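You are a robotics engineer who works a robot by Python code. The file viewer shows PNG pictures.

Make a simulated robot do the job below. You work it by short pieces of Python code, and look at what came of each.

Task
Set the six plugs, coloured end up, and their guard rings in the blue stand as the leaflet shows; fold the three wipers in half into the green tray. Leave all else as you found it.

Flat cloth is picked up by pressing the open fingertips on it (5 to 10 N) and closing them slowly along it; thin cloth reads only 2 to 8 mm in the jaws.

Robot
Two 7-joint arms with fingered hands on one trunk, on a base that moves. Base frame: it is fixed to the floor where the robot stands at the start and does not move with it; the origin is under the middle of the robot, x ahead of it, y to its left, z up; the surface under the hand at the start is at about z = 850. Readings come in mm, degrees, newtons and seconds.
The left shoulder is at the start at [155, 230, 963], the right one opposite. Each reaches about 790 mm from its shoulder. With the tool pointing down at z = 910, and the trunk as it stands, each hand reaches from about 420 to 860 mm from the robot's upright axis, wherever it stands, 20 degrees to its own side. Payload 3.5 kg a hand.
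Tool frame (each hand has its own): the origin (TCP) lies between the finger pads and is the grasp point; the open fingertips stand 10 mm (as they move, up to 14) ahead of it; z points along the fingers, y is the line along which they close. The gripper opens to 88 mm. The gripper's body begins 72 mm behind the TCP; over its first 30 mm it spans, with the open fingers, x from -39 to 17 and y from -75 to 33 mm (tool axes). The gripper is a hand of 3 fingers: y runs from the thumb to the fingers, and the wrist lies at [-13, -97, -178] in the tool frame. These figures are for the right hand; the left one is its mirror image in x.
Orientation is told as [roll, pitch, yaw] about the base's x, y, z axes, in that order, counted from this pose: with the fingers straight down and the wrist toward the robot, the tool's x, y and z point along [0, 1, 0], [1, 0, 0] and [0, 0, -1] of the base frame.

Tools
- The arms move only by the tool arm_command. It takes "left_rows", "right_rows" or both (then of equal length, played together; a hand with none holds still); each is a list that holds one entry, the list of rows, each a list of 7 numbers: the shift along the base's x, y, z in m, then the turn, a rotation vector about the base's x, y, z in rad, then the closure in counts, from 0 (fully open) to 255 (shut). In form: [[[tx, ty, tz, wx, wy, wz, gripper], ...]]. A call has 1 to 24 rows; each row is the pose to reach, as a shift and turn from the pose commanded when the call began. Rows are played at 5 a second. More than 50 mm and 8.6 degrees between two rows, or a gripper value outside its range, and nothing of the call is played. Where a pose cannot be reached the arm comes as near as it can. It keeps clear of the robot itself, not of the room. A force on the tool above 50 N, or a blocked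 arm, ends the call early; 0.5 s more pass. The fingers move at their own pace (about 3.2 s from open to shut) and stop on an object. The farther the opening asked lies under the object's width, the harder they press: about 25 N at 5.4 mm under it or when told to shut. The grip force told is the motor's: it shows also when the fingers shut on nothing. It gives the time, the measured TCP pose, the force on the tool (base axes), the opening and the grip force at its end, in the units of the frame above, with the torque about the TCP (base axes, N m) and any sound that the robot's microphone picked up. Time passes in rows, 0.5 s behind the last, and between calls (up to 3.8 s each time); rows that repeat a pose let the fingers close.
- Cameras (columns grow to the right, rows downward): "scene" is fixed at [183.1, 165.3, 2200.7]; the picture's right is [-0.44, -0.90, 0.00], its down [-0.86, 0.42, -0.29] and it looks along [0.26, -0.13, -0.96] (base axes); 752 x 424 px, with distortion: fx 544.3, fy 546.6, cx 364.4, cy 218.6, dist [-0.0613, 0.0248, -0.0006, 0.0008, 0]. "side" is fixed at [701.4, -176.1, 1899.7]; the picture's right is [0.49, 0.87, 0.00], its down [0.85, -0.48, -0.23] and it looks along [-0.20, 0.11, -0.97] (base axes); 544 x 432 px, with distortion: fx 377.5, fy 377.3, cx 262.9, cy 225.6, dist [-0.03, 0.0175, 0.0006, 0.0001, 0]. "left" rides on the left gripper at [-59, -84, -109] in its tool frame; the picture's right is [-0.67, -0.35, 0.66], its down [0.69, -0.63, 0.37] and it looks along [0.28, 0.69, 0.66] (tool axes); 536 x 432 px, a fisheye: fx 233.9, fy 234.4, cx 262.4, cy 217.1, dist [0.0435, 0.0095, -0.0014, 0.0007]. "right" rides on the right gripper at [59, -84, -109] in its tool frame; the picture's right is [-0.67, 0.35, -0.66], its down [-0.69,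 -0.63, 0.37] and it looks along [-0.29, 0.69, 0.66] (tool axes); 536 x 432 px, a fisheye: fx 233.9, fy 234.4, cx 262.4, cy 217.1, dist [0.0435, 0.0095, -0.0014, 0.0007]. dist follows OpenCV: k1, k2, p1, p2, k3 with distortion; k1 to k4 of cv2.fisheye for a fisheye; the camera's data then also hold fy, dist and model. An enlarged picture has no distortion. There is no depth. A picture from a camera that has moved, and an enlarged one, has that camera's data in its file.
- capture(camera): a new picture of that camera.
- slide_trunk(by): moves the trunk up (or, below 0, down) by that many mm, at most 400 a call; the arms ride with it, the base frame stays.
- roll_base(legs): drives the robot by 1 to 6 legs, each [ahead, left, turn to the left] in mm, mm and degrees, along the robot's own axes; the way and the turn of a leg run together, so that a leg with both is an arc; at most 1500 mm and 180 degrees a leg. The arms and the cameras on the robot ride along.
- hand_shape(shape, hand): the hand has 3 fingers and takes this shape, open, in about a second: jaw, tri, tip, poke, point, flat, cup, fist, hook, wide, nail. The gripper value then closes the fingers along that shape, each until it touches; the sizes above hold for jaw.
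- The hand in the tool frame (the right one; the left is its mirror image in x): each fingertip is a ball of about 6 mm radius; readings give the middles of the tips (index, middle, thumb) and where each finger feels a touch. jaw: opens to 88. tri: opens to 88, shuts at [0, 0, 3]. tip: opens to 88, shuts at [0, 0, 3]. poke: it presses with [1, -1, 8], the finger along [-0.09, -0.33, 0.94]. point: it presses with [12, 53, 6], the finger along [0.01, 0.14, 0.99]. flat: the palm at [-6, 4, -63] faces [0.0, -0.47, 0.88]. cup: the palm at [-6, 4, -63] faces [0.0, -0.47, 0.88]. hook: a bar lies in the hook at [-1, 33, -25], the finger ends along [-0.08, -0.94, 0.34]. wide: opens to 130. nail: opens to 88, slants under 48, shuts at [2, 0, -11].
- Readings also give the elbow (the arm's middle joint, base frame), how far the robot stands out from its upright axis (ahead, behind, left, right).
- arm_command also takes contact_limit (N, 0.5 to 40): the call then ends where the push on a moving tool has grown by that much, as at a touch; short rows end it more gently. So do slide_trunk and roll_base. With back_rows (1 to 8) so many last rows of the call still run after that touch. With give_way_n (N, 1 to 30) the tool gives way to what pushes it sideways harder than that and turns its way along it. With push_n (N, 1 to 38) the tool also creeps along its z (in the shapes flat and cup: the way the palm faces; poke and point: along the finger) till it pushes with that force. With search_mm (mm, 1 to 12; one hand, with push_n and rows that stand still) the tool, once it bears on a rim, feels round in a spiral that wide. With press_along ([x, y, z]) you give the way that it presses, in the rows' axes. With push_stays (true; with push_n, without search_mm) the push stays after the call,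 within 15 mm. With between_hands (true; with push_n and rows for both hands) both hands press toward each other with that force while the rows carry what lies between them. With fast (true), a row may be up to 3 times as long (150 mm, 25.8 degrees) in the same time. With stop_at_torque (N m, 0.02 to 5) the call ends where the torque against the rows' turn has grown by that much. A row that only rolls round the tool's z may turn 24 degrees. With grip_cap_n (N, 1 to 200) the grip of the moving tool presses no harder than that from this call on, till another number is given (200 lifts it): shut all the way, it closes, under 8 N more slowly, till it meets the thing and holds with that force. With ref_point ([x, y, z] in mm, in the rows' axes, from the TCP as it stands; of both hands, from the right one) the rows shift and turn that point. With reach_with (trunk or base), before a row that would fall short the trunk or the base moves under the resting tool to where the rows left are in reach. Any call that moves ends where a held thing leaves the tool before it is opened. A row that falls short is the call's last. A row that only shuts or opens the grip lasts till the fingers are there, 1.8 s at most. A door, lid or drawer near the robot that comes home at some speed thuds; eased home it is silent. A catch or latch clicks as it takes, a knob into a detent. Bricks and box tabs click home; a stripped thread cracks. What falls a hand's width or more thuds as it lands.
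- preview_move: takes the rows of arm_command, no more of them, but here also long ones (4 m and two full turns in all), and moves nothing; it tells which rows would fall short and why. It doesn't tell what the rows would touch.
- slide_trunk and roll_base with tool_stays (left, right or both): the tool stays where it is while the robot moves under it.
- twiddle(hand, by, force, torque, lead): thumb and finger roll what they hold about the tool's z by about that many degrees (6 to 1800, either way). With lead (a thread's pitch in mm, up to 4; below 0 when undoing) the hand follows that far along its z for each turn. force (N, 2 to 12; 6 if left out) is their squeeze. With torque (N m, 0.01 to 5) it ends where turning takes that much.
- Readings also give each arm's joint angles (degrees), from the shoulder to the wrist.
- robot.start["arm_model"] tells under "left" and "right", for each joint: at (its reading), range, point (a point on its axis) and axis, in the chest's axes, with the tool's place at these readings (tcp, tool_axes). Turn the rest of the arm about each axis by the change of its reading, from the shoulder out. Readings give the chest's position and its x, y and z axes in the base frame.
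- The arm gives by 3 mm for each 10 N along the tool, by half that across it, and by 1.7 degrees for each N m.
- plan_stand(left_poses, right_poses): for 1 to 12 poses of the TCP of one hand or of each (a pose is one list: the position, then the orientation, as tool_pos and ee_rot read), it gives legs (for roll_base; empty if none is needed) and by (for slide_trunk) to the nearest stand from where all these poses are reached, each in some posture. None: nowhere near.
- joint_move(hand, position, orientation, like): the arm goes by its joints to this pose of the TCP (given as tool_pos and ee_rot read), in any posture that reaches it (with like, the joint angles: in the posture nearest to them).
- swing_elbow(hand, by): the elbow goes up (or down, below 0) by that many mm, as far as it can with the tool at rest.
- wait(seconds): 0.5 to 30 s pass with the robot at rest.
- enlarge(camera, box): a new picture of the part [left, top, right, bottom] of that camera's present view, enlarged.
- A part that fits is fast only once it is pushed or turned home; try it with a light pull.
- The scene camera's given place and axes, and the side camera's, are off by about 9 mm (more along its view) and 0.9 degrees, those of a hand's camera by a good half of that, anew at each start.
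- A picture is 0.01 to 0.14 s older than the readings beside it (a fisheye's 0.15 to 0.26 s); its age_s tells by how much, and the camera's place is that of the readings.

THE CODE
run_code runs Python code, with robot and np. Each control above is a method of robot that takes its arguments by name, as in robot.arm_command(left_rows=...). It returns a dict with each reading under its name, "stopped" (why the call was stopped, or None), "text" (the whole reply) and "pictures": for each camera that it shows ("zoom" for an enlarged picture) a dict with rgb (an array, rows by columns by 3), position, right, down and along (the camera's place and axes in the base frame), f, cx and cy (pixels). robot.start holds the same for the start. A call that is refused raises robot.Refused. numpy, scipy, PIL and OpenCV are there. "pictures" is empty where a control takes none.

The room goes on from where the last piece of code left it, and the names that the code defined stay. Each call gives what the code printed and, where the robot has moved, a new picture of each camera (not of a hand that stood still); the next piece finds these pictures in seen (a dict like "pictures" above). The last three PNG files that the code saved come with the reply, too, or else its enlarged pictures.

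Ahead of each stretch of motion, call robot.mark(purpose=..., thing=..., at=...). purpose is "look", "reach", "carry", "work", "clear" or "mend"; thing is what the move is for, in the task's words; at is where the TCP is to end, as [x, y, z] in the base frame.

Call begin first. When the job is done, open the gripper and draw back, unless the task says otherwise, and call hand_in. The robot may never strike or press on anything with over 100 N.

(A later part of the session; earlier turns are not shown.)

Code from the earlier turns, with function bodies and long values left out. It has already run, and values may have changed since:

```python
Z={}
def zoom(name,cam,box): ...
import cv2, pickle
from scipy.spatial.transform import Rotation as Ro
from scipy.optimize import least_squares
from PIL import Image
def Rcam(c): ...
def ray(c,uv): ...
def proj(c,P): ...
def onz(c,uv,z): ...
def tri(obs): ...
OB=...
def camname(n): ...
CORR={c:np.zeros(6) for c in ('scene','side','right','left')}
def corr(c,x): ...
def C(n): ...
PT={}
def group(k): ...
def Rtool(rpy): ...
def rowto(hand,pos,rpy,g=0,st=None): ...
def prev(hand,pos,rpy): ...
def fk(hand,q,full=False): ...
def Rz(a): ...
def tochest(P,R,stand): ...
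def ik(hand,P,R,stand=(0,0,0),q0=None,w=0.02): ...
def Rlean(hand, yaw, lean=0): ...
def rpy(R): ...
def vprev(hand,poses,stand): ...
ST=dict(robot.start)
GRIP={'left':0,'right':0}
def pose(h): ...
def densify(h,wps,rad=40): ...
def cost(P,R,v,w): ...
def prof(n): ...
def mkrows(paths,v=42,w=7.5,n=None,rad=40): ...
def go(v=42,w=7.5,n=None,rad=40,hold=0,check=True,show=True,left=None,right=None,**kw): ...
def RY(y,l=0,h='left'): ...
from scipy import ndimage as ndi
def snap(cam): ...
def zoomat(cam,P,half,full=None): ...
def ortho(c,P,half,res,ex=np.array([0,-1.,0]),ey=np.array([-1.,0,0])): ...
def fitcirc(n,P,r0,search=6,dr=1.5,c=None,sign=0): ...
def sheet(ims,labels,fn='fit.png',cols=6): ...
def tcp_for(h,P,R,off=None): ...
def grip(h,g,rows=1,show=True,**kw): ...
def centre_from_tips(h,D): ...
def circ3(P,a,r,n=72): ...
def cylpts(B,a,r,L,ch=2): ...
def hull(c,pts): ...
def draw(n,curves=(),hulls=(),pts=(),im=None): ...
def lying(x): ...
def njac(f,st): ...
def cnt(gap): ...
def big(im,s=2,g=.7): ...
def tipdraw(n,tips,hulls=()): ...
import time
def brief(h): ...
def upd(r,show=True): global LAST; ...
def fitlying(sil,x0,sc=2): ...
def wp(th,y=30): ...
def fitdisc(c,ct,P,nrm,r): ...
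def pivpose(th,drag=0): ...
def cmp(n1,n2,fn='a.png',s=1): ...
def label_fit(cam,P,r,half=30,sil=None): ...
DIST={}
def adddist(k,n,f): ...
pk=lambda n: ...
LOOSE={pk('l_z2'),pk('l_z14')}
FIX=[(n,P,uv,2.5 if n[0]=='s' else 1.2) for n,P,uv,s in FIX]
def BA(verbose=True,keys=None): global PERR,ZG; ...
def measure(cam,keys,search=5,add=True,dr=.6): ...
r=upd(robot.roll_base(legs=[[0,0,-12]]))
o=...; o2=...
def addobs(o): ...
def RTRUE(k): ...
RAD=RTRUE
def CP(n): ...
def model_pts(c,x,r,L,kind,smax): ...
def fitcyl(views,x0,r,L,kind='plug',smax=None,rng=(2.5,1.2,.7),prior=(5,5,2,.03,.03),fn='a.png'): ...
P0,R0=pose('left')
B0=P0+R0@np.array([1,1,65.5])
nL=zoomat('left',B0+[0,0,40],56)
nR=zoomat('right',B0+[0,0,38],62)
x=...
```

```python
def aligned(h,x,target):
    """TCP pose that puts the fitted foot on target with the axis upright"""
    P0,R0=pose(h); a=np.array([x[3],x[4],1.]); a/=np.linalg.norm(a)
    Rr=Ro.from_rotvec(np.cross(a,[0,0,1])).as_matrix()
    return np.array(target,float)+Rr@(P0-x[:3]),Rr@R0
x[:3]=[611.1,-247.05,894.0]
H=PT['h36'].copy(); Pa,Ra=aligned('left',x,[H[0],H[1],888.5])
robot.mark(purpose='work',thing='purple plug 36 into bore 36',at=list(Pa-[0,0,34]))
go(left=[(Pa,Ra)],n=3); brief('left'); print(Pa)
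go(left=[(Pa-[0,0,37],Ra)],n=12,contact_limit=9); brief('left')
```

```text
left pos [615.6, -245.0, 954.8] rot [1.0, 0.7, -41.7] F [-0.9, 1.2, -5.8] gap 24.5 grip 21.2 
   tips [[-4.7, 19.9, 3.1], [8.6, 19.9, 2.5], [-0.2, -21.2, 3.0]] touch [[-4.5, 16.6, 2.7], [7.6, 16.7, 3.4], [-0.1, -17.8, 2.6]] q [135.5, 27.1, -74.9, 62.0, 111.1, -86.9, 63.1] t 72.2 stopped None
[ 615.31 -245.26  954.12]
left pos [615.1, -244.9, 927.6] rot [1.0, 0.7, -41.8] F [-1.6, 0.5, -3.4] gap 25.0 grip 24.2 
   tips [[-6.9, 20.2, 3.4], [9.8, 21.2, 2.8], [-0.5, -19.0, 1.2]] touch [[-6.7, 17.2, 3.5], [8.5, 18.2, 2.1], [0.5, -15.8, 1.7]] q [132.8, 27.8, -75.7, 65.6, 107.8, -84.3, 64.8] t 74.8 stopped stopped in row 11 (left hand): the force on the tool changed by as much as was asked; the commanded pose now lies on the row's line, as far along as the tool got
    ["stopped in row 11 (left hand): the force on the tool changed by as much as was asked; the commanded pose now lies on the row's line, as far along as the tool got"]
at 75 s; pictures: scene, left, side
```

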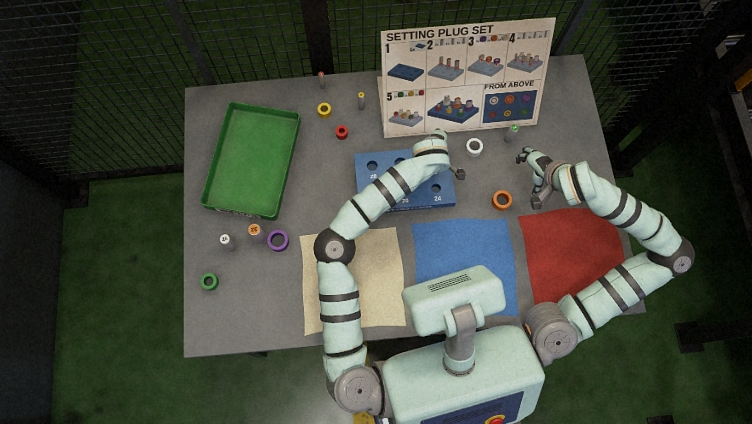

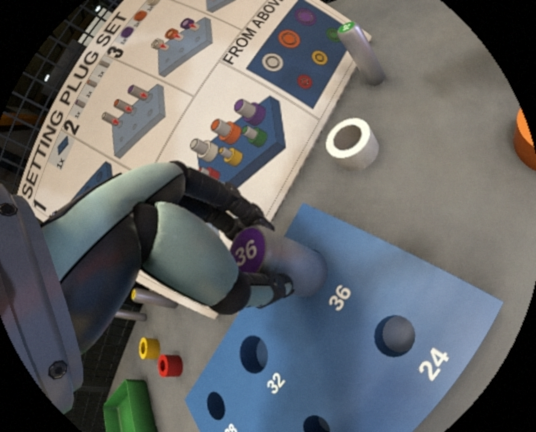

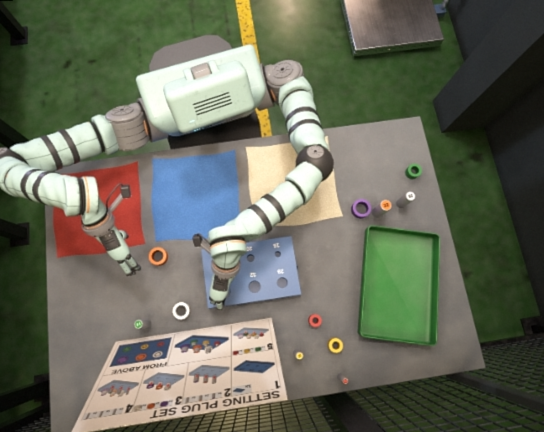

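```python
ims=[];lb=[]
for n,k in (('l_z74','h24'),('sd_stand','h36'),('sc_stand','h36')):
    c=CP(n); im=draw(n,curves=[circ3(PT[k]-[0,0,d],[0,0,1],RTRUE(k)) for d in (0,24,30)])
    u=proj(c,PT[k]); s_=int(1.6*RTRUE(k)*c['f']/np.linalg.norm(PT[k]-c['position']))
    ims.append(cv2.resize(cv2.getRectSubPix(im,(2*s_,2*s_),tuple(map(float,u))),(420,420))); lb.append(n)
sheet([big(i,1,.6) for i in ims],lb,'b.png')
P0,R0=pose('left'); B0=np.array([*PT['h36'][:2],862])
nL=zoomat('left',B0+[0,0,50],50); nR=zoomat('right',B0+[0,0,55],55)
for n in (nR,):
    for z in (942,946,950):
        f=fitcirc(n,[*PT['h36'][:2],z],15,4,.6); print(z,f['P']-PT['h36'],f['r'],f['rms'])
Image.fromarray(big(np.hstack([Z[nL]['rgb'],Z[nR]['rgb']]),1,.7)).save('a.png')
```

```text
942 [ 2.97 -4.03 57.75] 14.371324141299654 0.3620850457492195
946 [ 3.4   0.75 61.75] 15.262842548182409 0.20622554820767577
950 [-2.35 -0.69 65.75] 14.90738623136416 0.21096919982478346
at 75 s; pictures: b.png, a.png
```

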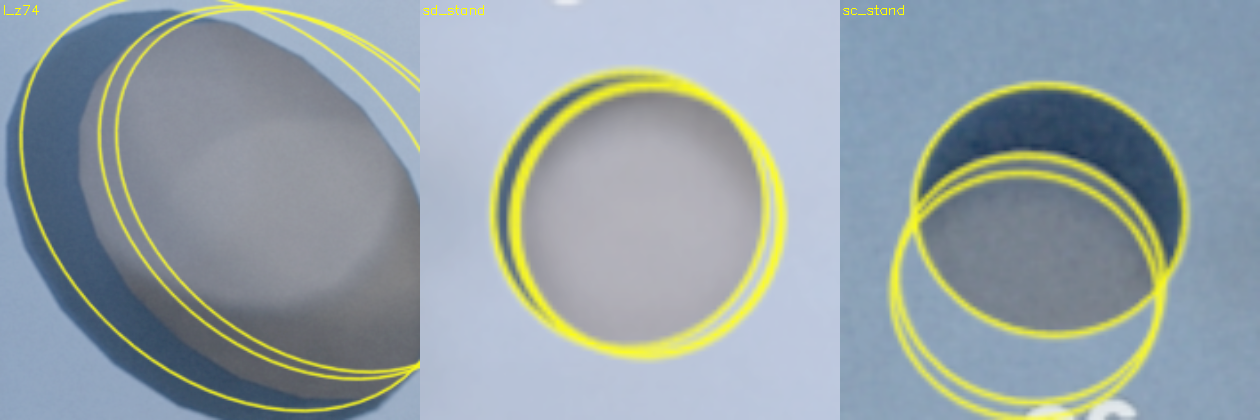

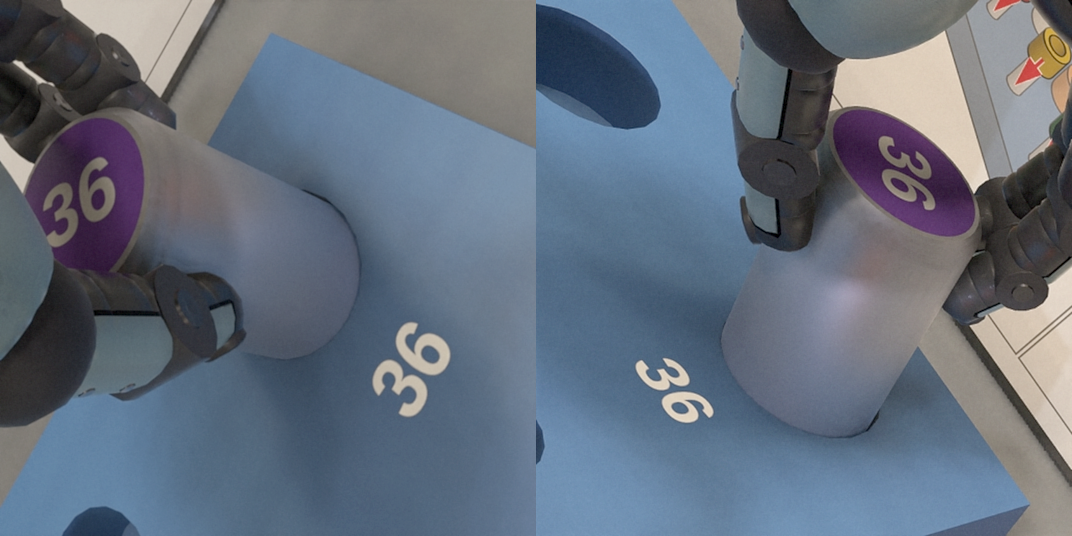

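```python
P0,R0=pose('left')
go(left=[(P0-[0,0,13],R0)],n=6,contact_limit=14); brief('left')
def topfit(views,k,z0,r=None,search=4):
    """height and place of a round top from its circle in several views"""
    r=r or RTRUE(k); P=np.array([*PT[k][:2],z0],float) if np.isscalar(z0) else np.array(z0,float); obs=[]
    for n in views:
        f=fitcirc(n,P,r,search,.5,c=CP(n)); print('  ',n,f['P'].round(1),'r %.2f ok %.2f rms %.2f'%(f['r'],f['ok'],f['rms'])); obs.append((CP(n),f['uv']))
    return tri(obs) if len(obs)>1 else None
B0=np.array([*PT['h36'][:2],939]); nR=zoomat('right',B0,32); nL=zoomat('left',B0,32)
print(topfit([nR,nL],'p36',B0),PT['h36'])
```

```text
left pos [614.8, -245.0, 927.3] rot [1.0, 0.5, -41.7] F [-0.6, 0.7, -1.1] gap 25.2 grip 23.2 
   tips [[-7.5, 18.7, 2.8], [9.8, 21.2, 2.8], [-0.5, -19.0, 1.2]] touch [[-6.6, 16.1, 3.4], [8.8, 17.5, 3.2], [0.0, -15.2, 1.9]] q [132.7, 27.9, -75.6, 66.0, 107.4, -84.2, 65.0] t 76.3 stopped stopped in row 5 (left hand): the force on the tool changed by as much as was asked; the commanded pose now lies on the row's line, as far along as the tool got
    ["stopped in row 5 (left hand): the force on the tool changed by as much as was asked; the commanded pose now lies on the row's line, as far along as the tool got"]
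   r_z92 [ 612.  -249.2  939. ] r 14.32 ok 0.52 rms 0.44
   l_z94 [ 618.8 -247.8  939. ] r 15.21 ok 0.48 rms 0.35
(array([ 621.48, -247.73,  934.2 ]), [1.9, 1.9]) [ 614.09 -245.14  884.25]
at 76 s; pictures: scene, side, 358_zoom.png, 360_zoom.png
```

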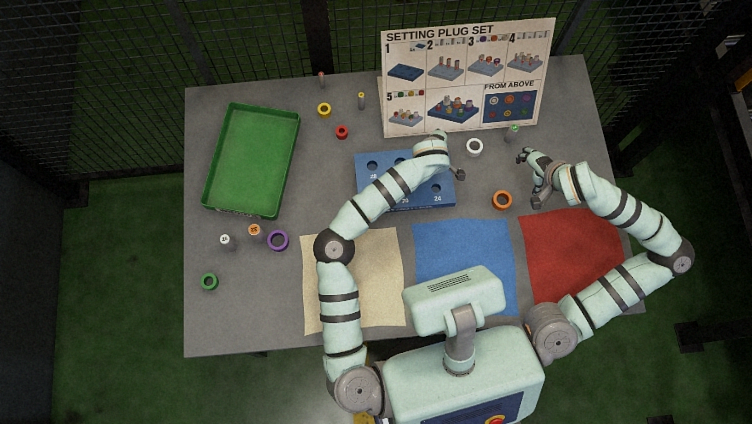

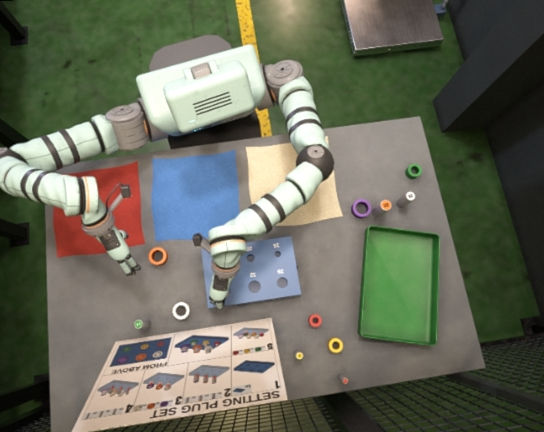

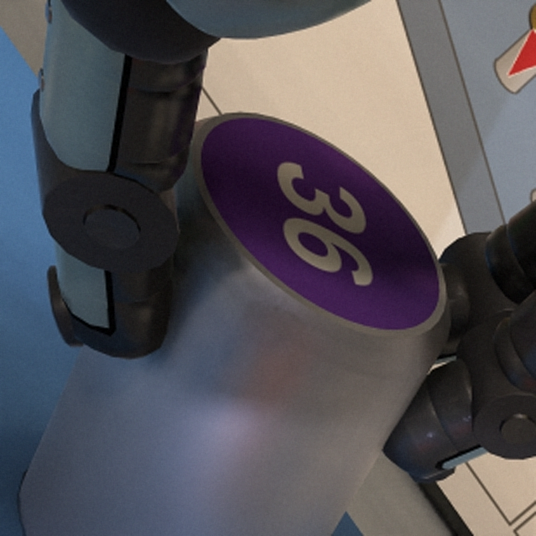

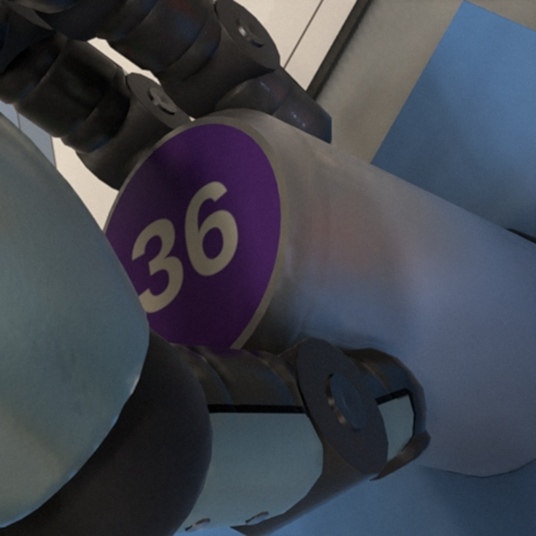

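```python
f=fitcirc(nR,[*PT['h36'][:2],947],15,5,.6,c=CP(nR)); g_=fitcirc(nL,[*PT['h36'][:2],947],15,5,.6,c=CP(nL))
print(f['P'],f['r'],f['rms'],g_['P'],g_['r'],g_['rms']); print(tri([(CP(nR),f['uv']),(CP(nL),g_['uv'])]))
B0=np.array([*PT['h36'][:2],863]); nL=zoomat('left',B0+[0,0,50],50); nR=zoomat('right',B0+[0,0,55],55)
x=fitcyl([nL,nR],[*B0,0,0],18,84,smax=60); print(x[:3]-PT['h36'],np.degrees(x[3:]))
print(LAST['text'])
```

```text
[ 614.17 -244.85  947.  ] 15.246871037380062 0.19428805941433144 [ 614.6  -243.64  947.  ] 14.869498223000809 0.15363726847449347
(array([ 617.5 , -243.94,  944.6 ]), [0.1, 0.1])
inliers 58 of 75
[  4.48   0.74 -23.24] [-1.09  0.18]
time: 76.3
left_tool_pos: [614.8, -245.0, 927.3]
left_ee_rot: [1.0, 0.5, -41.7]
left_force: [-0.6, 0.7, -1.1]
left_torque: [-0.18, -0.36, 0.09]
left_finger_gap: 25.2
left_finger_force: 23.2
left_shape: jaw
left_fingertips: [[-7.5, 18.7, 2.8], [9.8, 21.2, 2.8], [-0.5, -19.0, 1.2]]
left_touch: [[-6.6, 16.1, 3.4], [8.8, 17.5, 3.2], [0.0, -15.2, 1.9]]
left_joint angles: [132.7, 27.9, -75.6, 66.0, 107.4, -84.2, 65.0]
left_elbow: [472.0, 101.0, 1057.0]
right_tool_pos: [438.5, -384.3, 1011.5]
right_ee_rot: [0.2, 0.2, -8.2]
right_force: [-0.3, -0.2, 0.3]
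right_torque: [-0.07, 0.01, 0.05]
right_finger_gap: 69.5
right_finger_force: 0.1
right_shape: jaw
right_fingertips: [[4.9, 42.0, 3.4], [-8.8, 41.4, 3.3], [0.5, -42.1, 2.1]]
right_joint angles: [150.0, 102.3, -85.3, 118.5, -113.3, 103.6, -166.8]
right_elbow: [126.0, -537.0, 1074.0]
left joints allow a turn about the tool's z of: [60.0, -50.0]
trunk travel left (down, up): [-51.0, 403.0]
robot x, y, heading: [-4.0, 0.6, -11.9]
stands out: [710.0, 260.0, 290.0, 570.0]
chest position: [97.3, -21.9, 948.4]
chest axes: [[0.8895, -0.1855, -0.4176], [0.2049, 0.9788, 0.0017], [0.4084, -0.087, 0.9086]]
stopped in row 5 (left hand): the force on the tool changed by as much as was asked; the commanded pose now lies on the row's line, as far along as the tool got
at 76 s; pictures: a.png
```

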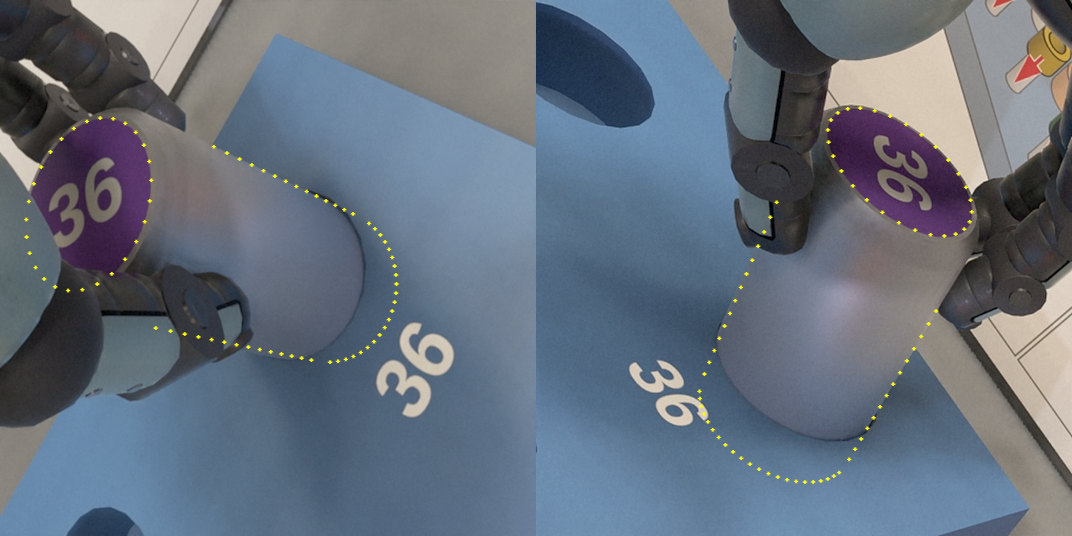

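```python
g1,g2=int(cnt(33)),int(cnt(50))
r=upd(robot.arm_command(left_rows=[[[0,0,0,0,0,0,g1]]*2+[[0,0,0,0,0,0,g2]]*2])); GRIP['left']=g2; brief('left')
o,ims,lb=measure('left',['h32','h24','h20'],search=5,add=False)
o2,i2,l2=measure('right',['h32','h24','h20'],search=5,add=False)
o3,i3,l3=measure('side',['h32','h28','h16'],search=5,add=False)
B0=np.array([*PT['h36'][:2],858]); nL=zoomat('left',B0+[0,0,50],50); nR=zoomat('right',B0+[0,0,55],55)
x=fitcyl([nL,nR],[*B0,0,0],18,84,smax=60,rng=(5,2.5,1.2,.7)); print(x[:3]-PT['h36'],np.degrees(x[3:]))
```

```text
left pos [614.7, -244.4, 928.0] rot [1.0, 0.5, -41.7] F [-0.7, 1.1, 0.7] gap 51.3 grip 0.1 
   tips [[-4.4, 31.9, 3.8], [9.0, 31.3, 2.7], [0.0, -33.7, 2.9]] touch None q [132.7, 28.0, -75.6, 66.1, 107.4, -84.2, 65.1] t 78.9 stopped None
h32 l_z100 d [1.22 1.74] r 16.41 ok 1.00 rms 0.06 
h24 l_z101 d [0.9  1.41] r 12.47 ok 1.00 rms 0.05 
h20 l_z102 d [0.88 1.66] r 10.46 ok 0.69 rms 0.09 
h32 r_z104 d [ 0.57 -0.2 ] r 16.39 ok 1.00 rms 0.06 
h24 r_z105 d [ 0.18 -0.31] r 12.40 ok 1.00 rms 0.05 
h20 r_z106 d [ 0.28 -0.19] r 10.43 ok 1.00 rms 0.05 
h32 sd_z108 d [0.3  0.01] r 16.49 ok 1.00 rms 0.06 
h28 sd_z109 d [0.31 0.06] r 14.51 ok 1.00 rms 0.06 
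h16 sd_z110 d [0.31 0.05] r 8.53 ok 1.00 rms 0.04 
inliers 30 of 43
[  0.54   0.6  -24.23] [-1.56 -0.86]
at 79 s; pictures: scene, left, side, a.png
```

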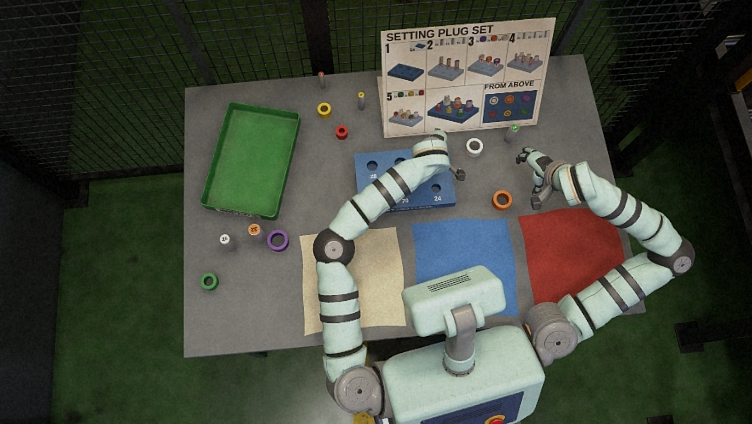

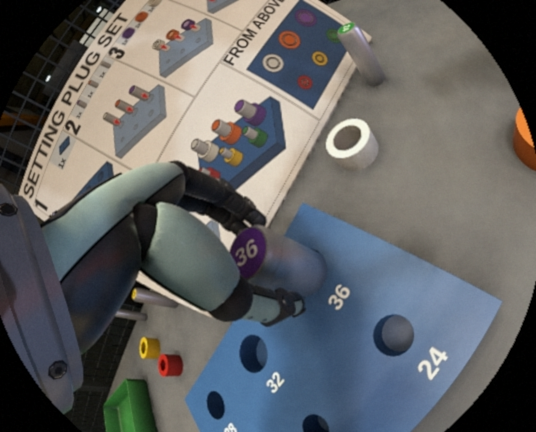

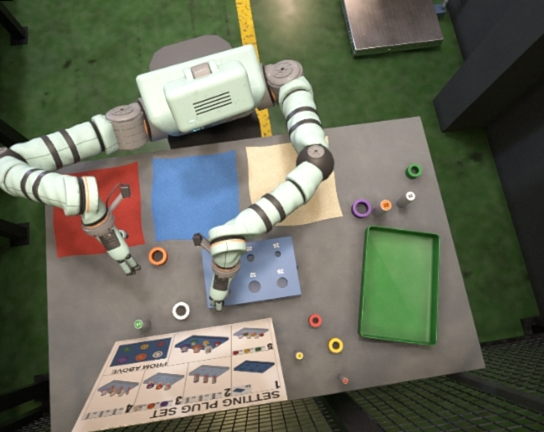

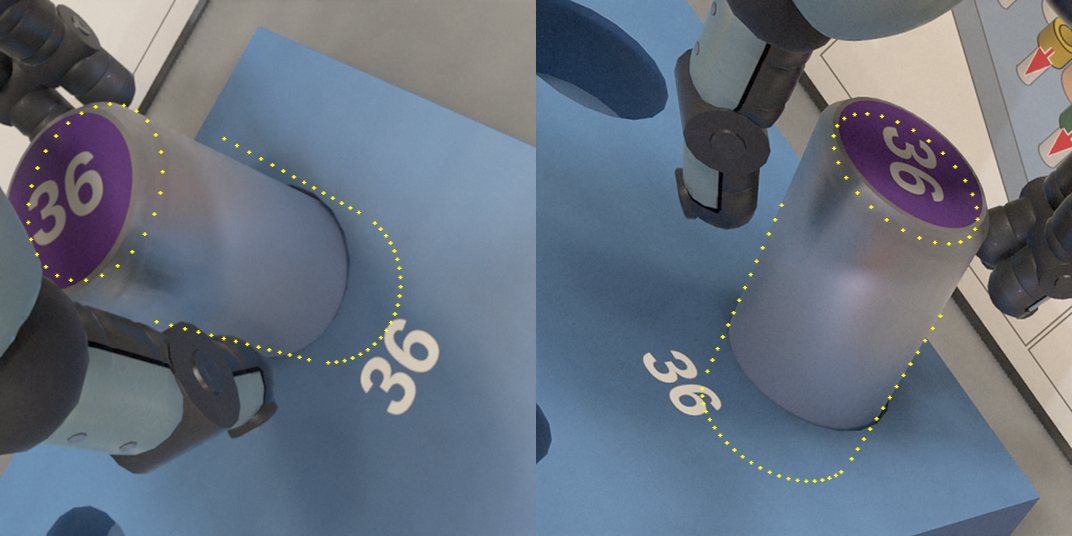

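```python
def depth(n,k):
    c=C(n); f=fitcirc(n,PT[k],RTRUE(k),4,.5); P=f['P']; r=f['r']
    v=(P-c['position']); v[2]=0; t0=np.arctan2(v[1],v[0]); t=t0+np.linspace(-.6,.6,25)
    lab=ndi.gaussian_filter(cv2.cvtColor(np.ascontiguousarray(c['rgb']),cv2.COLOR_RGB2LAB).astype(float),(1,1,0))
    ds=np.arange(3,42,.25); pr=[]
    for d in ds:
        u=proj(c,P+np.stack([r*np.cos(t),r*np.sin(t),-d*np.ones_like(t)],1))
        pr.append([ndi.map_coordinates(lab[...,j],[u[:,1],u[:,0]],order=1).mean() for j in range(3)])
    g=np.linalg.norm(np.gradient(np.array(pr),axis=0),axis=1); return ds[g.argmax()]
for k in ('h36','h32','h28','h24','h20','h16'):
    print(k,[(o[0],depth(o[0],k)) for o in OB[k] if o[0] in('sc_stand','r_stand') or '_z' in o[0]])
f=fitcirc(nR,[*PT['h36'][:2],947],15,5,.6,c=C(nR)); g_=fitcirc(nL,[*PT['h36'][:2],947],15,5,.6,c=C(nL))
print(f['P'],f['r'],f['rms'],g_['P'],g_['r'],g_['rms']); print(tri([(C(nR),f['uv']),(C(nL),g_['uv'])]))
Image.fromarray(big(Z['sc_stand']['rgb'][60:330,150:600],3,.7)).save('a.png')
```

```text
h36 [('sc_stand', np.float64(22.0)), ('r_stand', np.float64(21.5))]
h32 [('sc_stand', np.float64(22.0)), ('r_stand', np.float64(21.5)), ('l_z72', np.float64(21.75))]
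h28 [('sc_stand', np.float64(22.0)), ('r_stand', np.float64(21.5)), ('l_z73', np.float64(21.75))]
h24 [('sc_stand', np.float64(21.75)), ('r_stand', np.float64(21.5)), ('l_z74', np.float64(21.75)), ('r_z77', np.float64(21.75))]
h20 [('sc_stand', np.float64(22.0)), ('r_stand', np.float64(21.5)), ('l_z75', np.float64(21.75)), ('r_z78', np.float64(19.0))]
h16 [('sc_stand', np.float64(21.75)), ('r_stand', np.float64(22.25)), ('r_z79', np.float64(12.0))]
[ 614.35 -245.    947.  ] 15.22934188013534 0.20302719032656633 [ 614.71 -243.21  947.  ] 14.861573817738659 0.21983606032242092
(array([ 619.16, -243.7 ,  943.42]), [0.2, 0.2])
at 79 s; pictures: a.png
```

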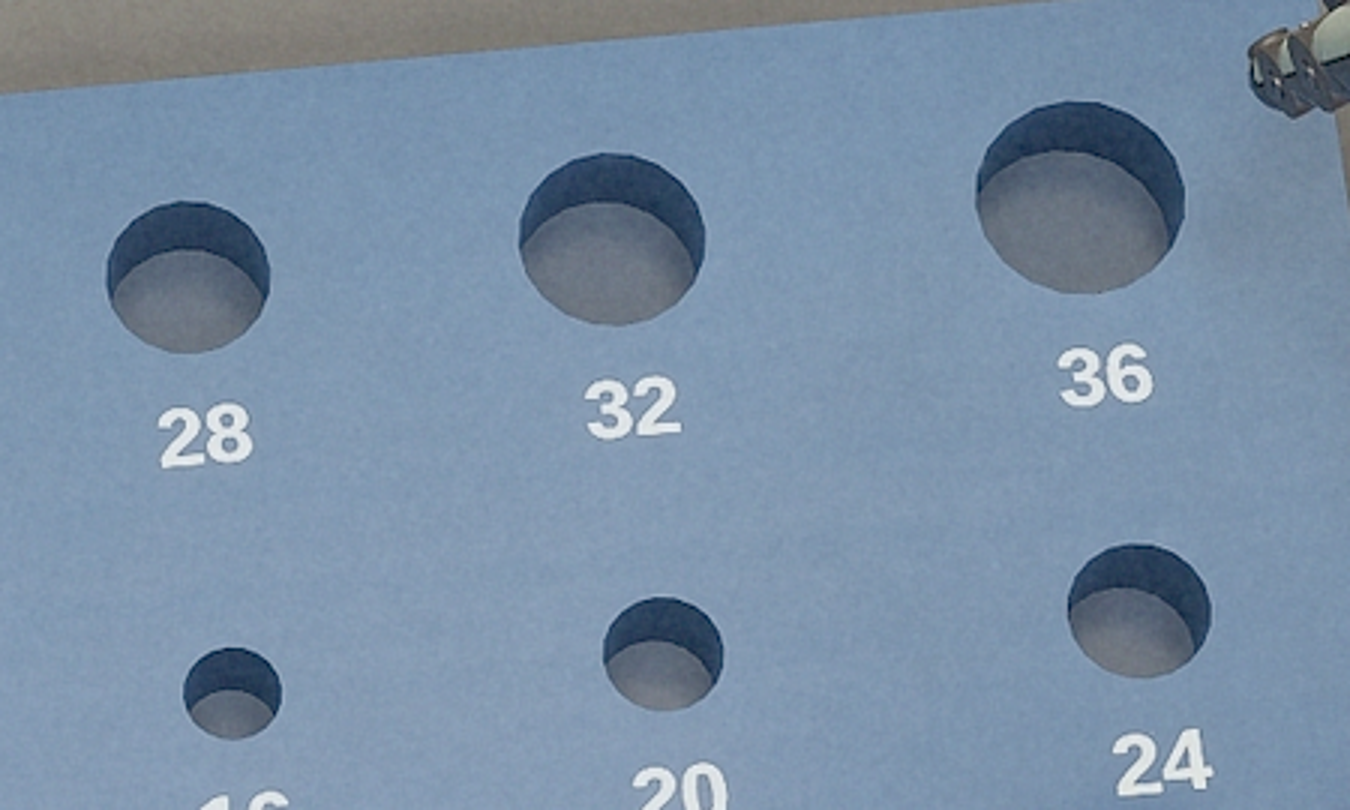

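```python
import inspect
_ls=least_squares
class _S: pass
def irls(res,x0,f_scale=2,it=6):
    x=np.array(x0,float)
    for i in range(it):
        r=res(x)
        if i<2: J=np.array([(res(x+d)-r)/1e-3 for d in np.eye(len(x))*1e-3]).T
        for j in range(8):
            rr=r if j==0 else r+J@dx
            w=(1+(rr/f_scale)**2)**-.5; dx=-np.linalg.solve(J.T@(w[:,None]*J)+1e-9*np.eye(len(x)),J.T@(w*r))
        x=x+dx
    s=_S(); s.x=x; r=res(x); s.jac=J*np.sqrt(w)[:,None]; s.cost=float((f_scale**2*(np.sqrt(1+(r/f_scale)**2)-1)).sum()); return s
def BA(verbose=True,keys=None):
    global ZG,PERR
    ks=[k for k in OB if OB[k]]; cams=list(CORR)
    ps=sorted({pk(o[0]) for k in ks for o in OB[k]}-{None}); n0=24+3*len(ks)
    x0=np.concatenate([np.concatenate([CORR[c] for c in cams])]+[PT[k] for k in ks]+[np.zeros(6*len(ps))]+[np.array([854,30,24.,84.])])
    names=sorted({o[0] for k in ks for o in OB[k]}|{f[0] for f in FIX}); meta={n:{a:b for a,b in Z[n].items() if a!='rgb'} for n in names}
    PK={n:pk(n) for n in names}; cache={}
    def cam_(n,v):
        key=(n,v.tobytes())
        if key not in cache: cache[key]=corr(meta[n],v)
        return cache[key]
    def res(x,det=False):
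        cx={c:x[6*i:6*i+6] for i,c in enumerate(cams)}; r=[]; D={}; zt,hs,hr,hp=x[-4:]
        pe={p:x[n0+6*i:n0+6*i+6] for i,p in enumerate(ps)}
        cc={n:cam_(n,cx[camname(n)]+pe.get(PK[n],0)) for n in names}
        for i,k in enumerate(ks):
            P=x[24+3*i:27+3*i]
            for n,uv,*s in OB[k]:
                d=np.linalg.norm(P-cc[n]['position']); e=proj(cc[n],P)-uv; mm=d/cc[n]['f']
                r+=list(e/np.hypot((s[0] if s else 1)*.7,.12/mm)); D[k,n]=e*mm
                if (k,n) in DIST: r.append((d-DIST[k,n][0])/DIST[k,n][1])
            if k[0] in 'hc': r.append((P[2]-zt-hs)/.25)
            elif k[0]=='r': r.append((P[2]-zt-hr)/.25)
            elif k[0]=='t' and k!='tLf': r.append((P[2]-zt-1.5)/1.5)
            elif k[:3]=='p36': r.append((P[2]-zt-hp)/.2)
        for j,(n,P,uv,sg) in enumerate(FIX):
            c=cam_(n,cx[camname(n)]); mm=np.linalg.norm(P-c['position'])/c['f']; e=(proj(c,P)-uv)*mm; r+=list(e/sg); D['fix',j]=e
        for c in cams: r+=list(cx[c]/(np.array([6,6,10,.6,.6,.6]) if c in('scene','side') else np.array([3.5,3.5,6,.4,.4,.4])))
        for p in ps: r+=list(pe[p]/np.array([.6,.6,.6,.1,.1,.1])/(4 if p in LOOSE else 1))
        r+=[(zt-853)/1.5,(hp-84)/.4]
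        return D if det else np.array(r)
    s=irls(res,x0)
    for i,c in enumerate(cams): CORR[c]=s.x[6*i:6*i+6]
    for i,k in enumerate(ks): PT[k]=s.x[24+3*i:27+3*i]
    PERR={p:s.x[n0+6*i:n0+6*i+6] for i,p in enumerate(ps)}
    ZG=s.x[-4:]; sd=np.sqrt(np.diag(np.linalg.pinv(s.jac.T@s.jac)))
    if verbose:
        D=res(s.x,True)
        for i,c in enumerate(cams): print(c,CORR[c],'sd',sd[6*i:6*i+3])
        print('table,stand,ring,plug',ZG,'cost',round(s.cost,1))
        for i,k in enumerate(ks):
            if keys is None or k in keys: print(k,PT[k],'sd',sd[24+3*i:27+3*i],[round(float(np.linalg.norm(D[k,n])),1) for n,*_ in OB[k]])
        print('pose err',[np.round(s.x[n0+6*i:n0+6*i+3],1).tolist() for i in range(len(ps))])
t0=time.time(); BA(keys=[k for k in OB if k[0] in 'hpr']); print(time.time()-t0)
```

```text
scene [-1.59 -2.55  1.51 -0.5  -0.02 -0.93] sd [2.49 2.13 1.29]
side [-5.13  5.99 -5.89  0.57 -0.56 -0.22] sd [1.9  2.18 1.16]
right [-4.42 -8.08  0.45  0.22 -0.24  0.13] sd [0.94 0.84 1.04]
left [ 1.03  3.76  6.05 -0.19  0.42 -0.18] sd [0.49 0.5  0.91]
table,stand,ring,plug [852.87  29.91  24.18  84.05] cost 26.5
h28 [674.27 -96.73 882.79] sd [0.89 0.64 0.82] [0.0, 0.0, 0.1, 1.3, 0.1, 0.0]
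h32 [ 647.01 -166.51  882.8 ] sd [0.91 0.64 0.82] [0.0, 0.0, 0.0, 0.4, 0.0]
h36 [ 616.88 -243.75  882.81] sd [0.95 0.67 0.83] [0.1, 0.1, 0.0, 0.4]
h16 [601.68 -68.39 882.73] sd [0.83 0.59 0.82] [0.1, 0.0, 0.0, 0.3, 0.1, 0.0]
h20 [ 574.42 -138.19  882.78] sd [0.85 0.6  0.82] [0.1, 0.0, 0.0, 0.3, 0.0, 0.0]
h24 [ 544.21 -215.39  882.83] sd [0.89 0.61 0.81] [0.0, 0.1, 0.1, 0.1, 0.0, 0.0]
p32 [636.8  244.98 934.1 ] sd [0.72 0.59 0.8 ] [0.1, 0.1, 0.0, 0.0, 0.0, 0.0]
p28 [648.37 319.08 930.9 ] sd [0.72 0.61 0.8 ] [0.1, 0.2, 0.0, 0.0, 0.0, 0.0, 0.0]
p24 [ 586.04 -466.26  927.95] sd [1.14 0.84 0.96] [0.2, 0.1, 0.1]
p20 [ 852.36 -154.36  924.42] sd [1.02 0.79 0.95] [0.0, 0.0, 1.3, 0.6]
p16 [960.37 -87.   920.77] sd [1.08 0.87 1.08] [0.4, 0.1, 1.2, 0.4]
r24 [586.65 402.89 877.03] sd [0.71 0.6  0.8 ] [0.0, 0.0, 0.0, 0.0]
r20 [884.77 -57.17 877.11] sd [1.   0.79 0.83] [0.1, 0.1, 0.2, 1.8]
r16 [803.63 -70.53 876.92] sd [0.95 0.72 0.82] [0.1, 0.1, 0.1, 0.2]
r32 [ 442.07 -356.25  877.06] sd [0.98 0.69 0.82] [0.1, 0.1, 0.1, 0.0]
r28 [ 604.48 -367.3   877.14] sd [1.06 0.73 0.83] [0.3, 0.1, 0.1, 0.0]
r36old [545.07 273.34 877.03] sd [0.68 0.55 0.8 ] [0.1, 0.1, 0.0, 0.0]
r36 [605.42 206.01 877.07] sd [0.72 0.57 0.81] [0.1, 0.1, 0.0, 0.0]
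p36old [520.2  435.76 936.96] sd [0.69 0.59 0.77] [0.1, 0.1, 0.4, 0.0]
p36 [474.12 367.17 936.9 ] sd [0.64 0.53 0.75] [0.1, 0.1, 0.0]
pose err [[0.0, 0.2, 0.1], [0.2, -0.2, 0.1], [-0.3, -0.3, -0.7], [0.0, 0.1, -0.1], [0.1, 0.4, 0.9], [-0.0, -0.0, 0.0], [0.1, -0.1, 0.2], [-0.3, -0.0, 0.2], [0.2, -0.1, -0.2]]
0.5745022296905518
at 79 s; pictures: none, as the robot has not moved
```

```python
ZT=852.9; ZS=882.8
PL={36:84,32:81,28:78,24:75,20:72,16:69}
def offx(h): return np.array([1.3 if h=='left' else -1.3,0,0])
def reach_plug(h,D,yaw,via=(),lean=0,depth=18,other=None):
    k=f'p{D}'; R=RY(yaw,lean,h); tg=tcp_for(h,PT[k]-[0,0,depth],R,offx(h)+[0,0,3 if lean else 0])
    robot.mark(purpose='reach',thing=f'{COL[D]} plug {D}',at=list(tg))
    path=[(v,None,None) for v in via]+[(tg+[0,0,depth+22],R,cnt(D+18)),(tg+[0,0,8],R,None),(tg,R,cnt(D+12))]
    go(**{h:path},**(other or {}),v=40,w=7,hold=2,rad=30); brief(h)
    return check_plug(h,D,PT[k]-[0,0,PL[D]])
def check_plug(h,D,B0,extra=()):
    P0,R0=pose(h); n=zoomat(h,np.array(B0)+[0,0,PL[D]*.55],54)
    x=fitcyl([n,*extra],[*B0,0,0],D/2,PL[D],prior=(3,3,.5,.002,.002))
    print('foot',x[:3],'diff',x[:3]-B0,'in tool',R0.T@(np.array([x[0],x[1],P0[2]])-P0)); return x
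COL={36:'purple',32:'orange',28:'white',24:'green',20:'yellow',16:'red'}
P0,R0=pose('left')
x=reach_plug('left',32,-15,via=[P0+[0,0,48],[630,0,985]])
```

```text
left pos [637.2, 243.1, 914.0] rot [-0.1, 0.1, -15.5] F [-0.6, 0.5, -0.1] gap 44.4 grip 0.0 
   tips [[-4.8, 27.9, 3.4], [9.1, 27.7, 3.0], [-0.3, -28.9, 1.7]] touch None q [115.0, 107.4, -73.2, 111.2, 114.6, -78.5, 53.2] t 83.6 stopped None
inliers 57 of 68
foot [637.6  244.41 854.19] diff [ 0.8  -0.57  1.09] in tool [ 1.37  0.04 -0.  ]
at 84 s; pictures: scene, left, side, a.png
```

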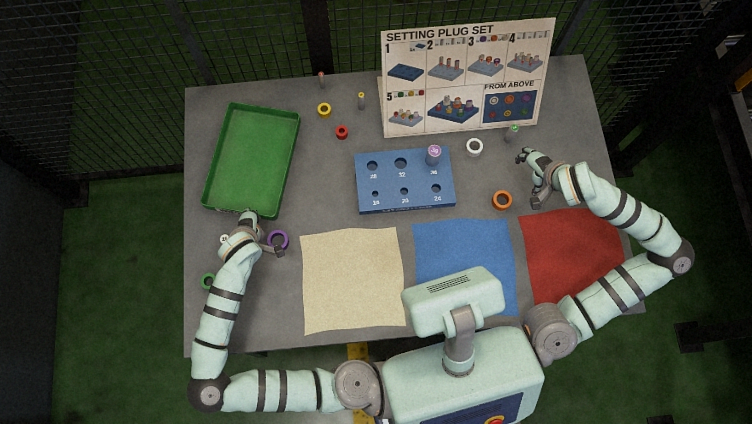

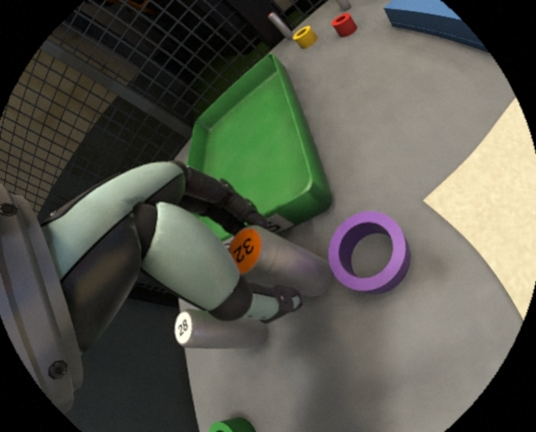

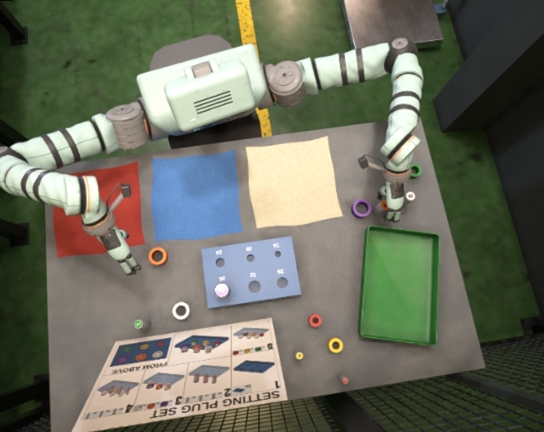

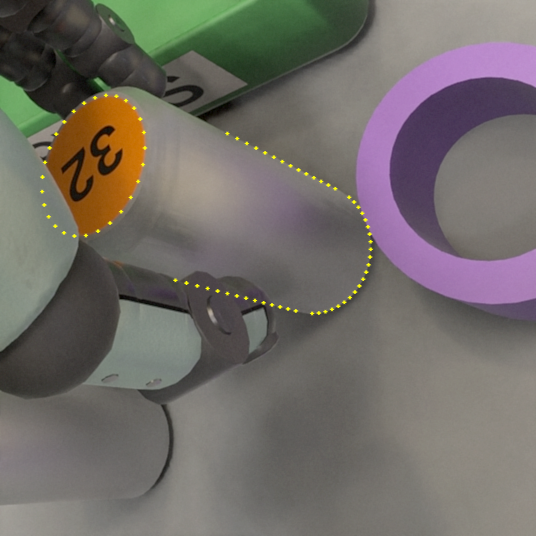

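```python
def squeeze(h,ask,rows=6,fmin=12,shift=(0,0,0),**kw):
    g=int(cnt(ask)); s=[float(v)/1000 for v in shift]
    upd(robot.arm_command(**{h+'_rows':[[[*s,0,0,0,g]]*rows]},**kw)); GRIP[h]=g; brief(h)
    T=LAST.get(h+'_touch')
    if T is None or T[2] is None or (T[0] is None and T[1] is None) or ST[h+'_finger_force']<fmin: raise RuntimeError('poor grip')
def carry_plug(h,D,x,yaw,via=(),lift=42,other=None,extra=True,v=32):
    P0,R0=pose(h); foot=R0.T@(x[:3]-P0); R=Rz(yaw-rpy(R0)[2])@R0
    tg=np.array([*PT[f'h{D}'][:2],ZS+10])-R@foot
    robot.mark(purpose='carry',thing=f'{COL[D]} plug {D}',at=list(tg-[0,0,32]))
    go(**{h:[(P0+[0,0,8],R0),(P0+[0,0,lift],None)]+[(v_,None) for v_ in via]+[(tg+[0,0,8],R),(tg,R)]},**(other or {}),v=v,w=5,hold=2,rad=22); brief(h)
    return locate_plug(h,D,foot,extra)
def locate_plug(h,D,foot,extra=True):
    P0,R0=pose(h); B0=P0+R0@foot; views=[zoomat(h,B0+[0,0,PL[D]*.5],56)]
    if extra: views.append(zoomat('right' if h=='left' else 'left',B0+[0,0,PL[D]*.47],60))
    x=fitcyl(views,[*B0,0,0],D/2,PL[D],prior=(3,3,1.5,.03,.03)); 
    print('foot-bore',x[:3]-PT[f'h{D}'],'tilt',np.degrees(x[3:]),'slip in tool',R0.T@(x[:3]-B0)); return x
squeeze('left',15,7)
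x=carry_plug('left',32,x,-38,via=[[630,100,968]])
o,ims,lb=measure('left',['h28','h24','h20'],search=4,add=False)
```

```text
left pos [637.0, 243.0, 914.0] rot [-0.1, 0.0, -15.5] F [-1.0, -0.3, -0.2] gap 23.0 grip 25.0 
   tips [[-4.8, 17.8, 3.3], [9.1, 18.1, 2.9], [-1.0, -18.4, 2.4]] touch [[-3.9, 14.9, 2.7], [7.7, 15.8, 3.6], [0.0, -14.6, 2.4]] q [115.0, 107.4, -73.3, 111.3, 114.6, -78.4, 53.3] t 85.8 stopped None
left pos [645.3, -167.0, 952.7] rot [0.2, 0.3, -37.7] F [0.9, 0.8, -3.6] gap 23.0 grip 24.6 
   tips [[-4.1, 18.0, 3.6], [9.5, 19.0, 3.5], [-0.1, -18.1, 3.4]] touch [[-3.5, 15.1, 3.1], [9.3, 15.8, 2.8], [0.1, -15.1, 2.5]] q [131.5, 40.8, -74.0, 74.6, 110.2, -87.5, 65.9] t 90.2 stopped None
inliers 60 of 93
foot-bore [1.59 1.43 6.15] tilt [ 0.53 -0.15] slip in tool [1.69 1.57 3.95]
h28 l_z122 d [0.02 1.82] r 14.46 ok 1.00 rms 0.06 
h24 l_z123 d [-0.27  1.49] r 12.50 ok 1.00 rms 0.05 
h20 l_z124 d [-0.28  1.65] r 10.51 ok 1.00 rms 0.04
at 90 s; pictures: scene, left, side, a.png
```

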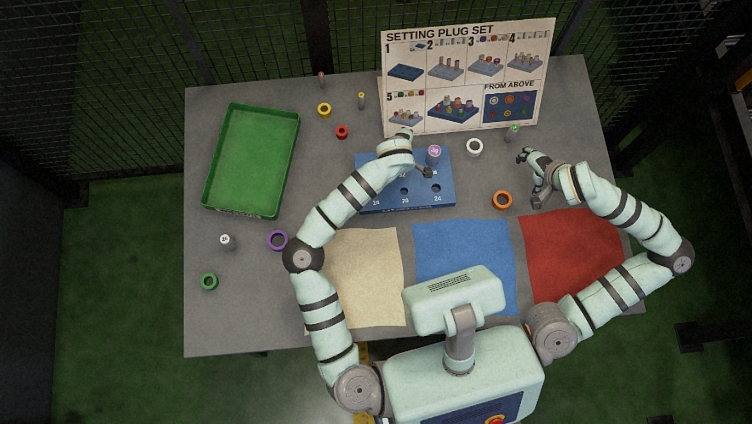

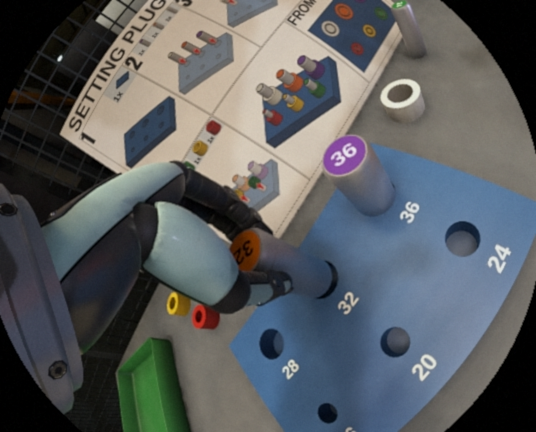

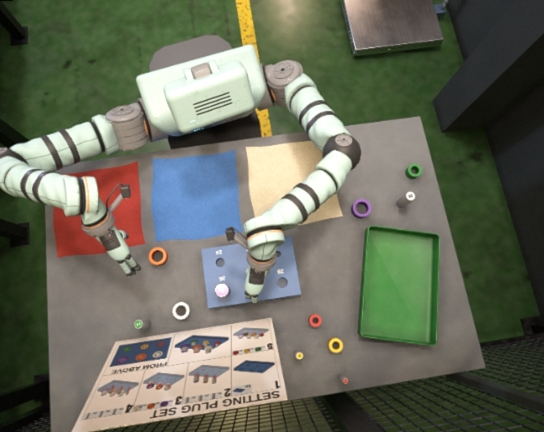

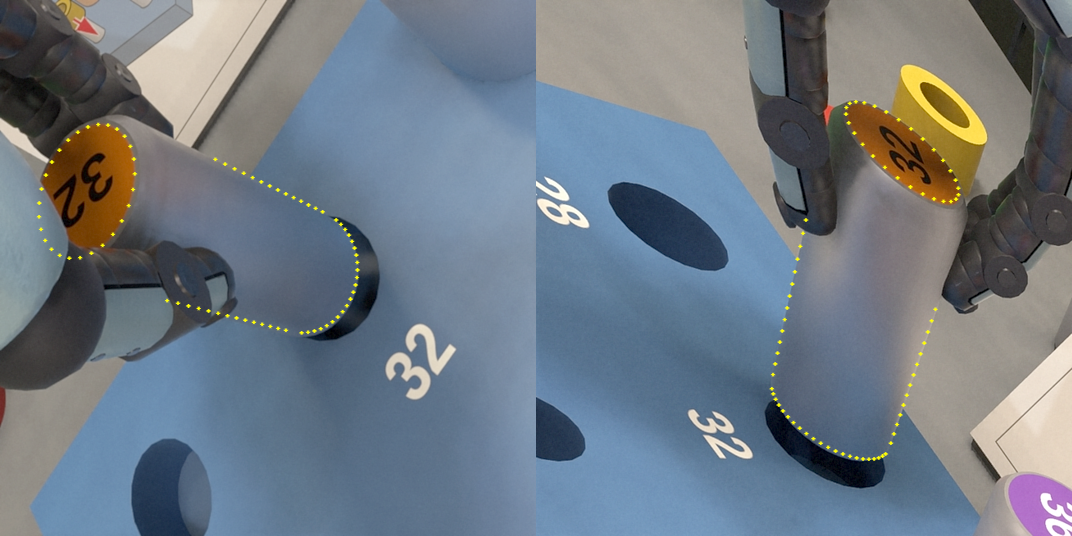

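```python
def localize(cam,keys,search=4):
    full=snap(cam); obs=[]
    for k in keys:
        c=C(full); u=proj(c,PT[k]); H_,W_=c['rgb'].shape[:2]
        if not(8<u[0]<W_-8 and 8<u[1]<H_-8): continue
        try: n=zoomat(cam,PT[k],RAD(k)+search+6,full)
        except Exception as e: continue
        f=fitcirc(n,PT[k],RAD(k),search,.45)
        if f['ok']>.7 and f['rms']<.13: obs.append((k,n,f))
    meta={n:{a:b for a,b in Z[n].items() if a!='rgb'} for k,n,f in obs}
    def res(e):
        r=list(e/np.array([1.2,1.2,1.2,.12,.12,.12]))
        for k,n,f in obs:
            c=corr(meta[n],CORR[cam]+e); d=np.linalg.norm(PT[k]-c['position']); r+=list((proj(c,PT[k])-f['uv'])*d/c['f']/.15)
        return np.array(r)
    s=irls(res,np.zeros(6),it=3); PERR[pk(full)]=s.x
    print(cam,'registered on',[k for k,n,f in obs],'shift',-Rcam(Z[full]).T@-s.x[:3],'turn',s.x[3:],'res',np.abs(res(s.x)[6:]).max().round(1)*.15 if obs else None)
FREE=['h28','h24','h20','h16']
localize('left',FREE+['r28']); localize('right',FREE+['r28','r32'])
P0,R0=pose('left'); foot=R0.T@(x[:3]-P0)-[1.2,1.2,3]
x1=locate_plug('left',32,foot,False); x=locate_plug('left',32,foot,True)
```

```text
left registered on ['h28', 'h24', 'h20', 'h16', 'r28'] shift [ 0.32 -1.46 -0.42] turn [-0.04 -0.01  0.02] res 0.075
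right registered on ['h28', 'h24', 'h20', 'h16', 'r28', 'r32'] shift [0.31 0.25 0.33] turn [ 0.01 -0.01  0.  ] res 0.075
inliers 47 of 58
foot-bore [0.07 0.54 8.63] tilt [-0.16 -0.32] slip in tool [-0.43  0.53  0.52]
inliers 91 of 117
foot-bore [0.4  0.67 7.85] tilt [ 0.1  -0.52] slip in tool [-0.13  0.71  1.3 ]
at 90 s; pictures: a.png
```

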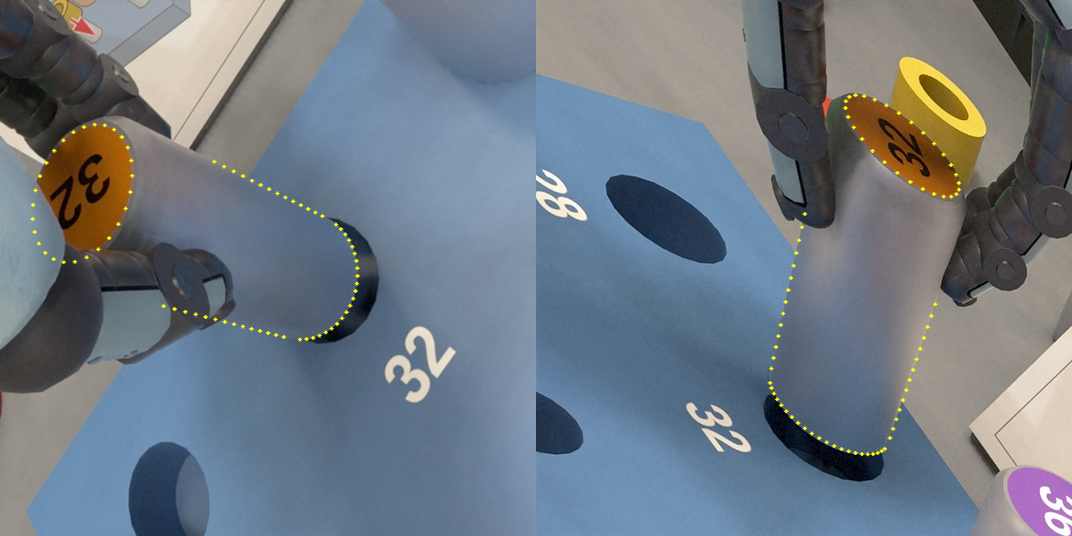

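```python
def insert_plug(h,D,x,lim):
    H=PT[f'h{D}']; Pa,Ra=aligned(h,x,[H[0],H[1],ZS+3])
    robot.mark(purpose='work',thing=f'{COL[D]} plug {D} into bore {D}',at=list(Pa-[0,0,25]))
    go(**{h:[(Pa,Ra),(Pa-[0,0,29],Ra)]},n=10,rad=1,contact_limit=lim); brief(h)
    d=Pa[2]-3-ST[h+'_tool_pos'][2]; print('depth',round(d,1)); return d
def release(h,gap,thing,rows=2):
    robot.mark(purpose='clear',thing=thing,at=list(pose(h)[0])); grip(h,cnt(gap),rows)
d=insert_plug('left',32,x,9)
if d>19: release('left',46,'orange plug 32',1); brief('left')
```

```text
left pos [644.7, -167.8, 921.8] rot [-0.2, -0.3, -37.7] F [1.4, -1.7, 4.7] gap 23.0 grip 24.6 
   tips [[-4.1, 18.0, 3.6], [9.5, 19.0, 3.5], [-0.1, -18.1, 3.4]] touch [[-4.0, 14.4, 3.5], [9.2, 15.6, 3.5], [-0.6, -14.4, 2.2]] q [128.1, 41.7, -74.6, 78.8, 105.5, -83.7, 67.7] t 92.5 stopped None
depth 23.1
left pos [645.1, -167.2, 922.6] rot [-0.1, -0.2, -37.7] F [-0.9, 1.3, 1.5] gap 45.7 grip 0.1 
   tips [[-5.4, 30.5, 2.2], [9.4, 29.0, 3.0], [0.5, -30.1, 2.1]] touch None q [128.2, 41.6, -74.6, 78.5, 105.9, -84.0, 67.6] t 95.1 stopped None
at 95 s; pictures: scene, left, side
```

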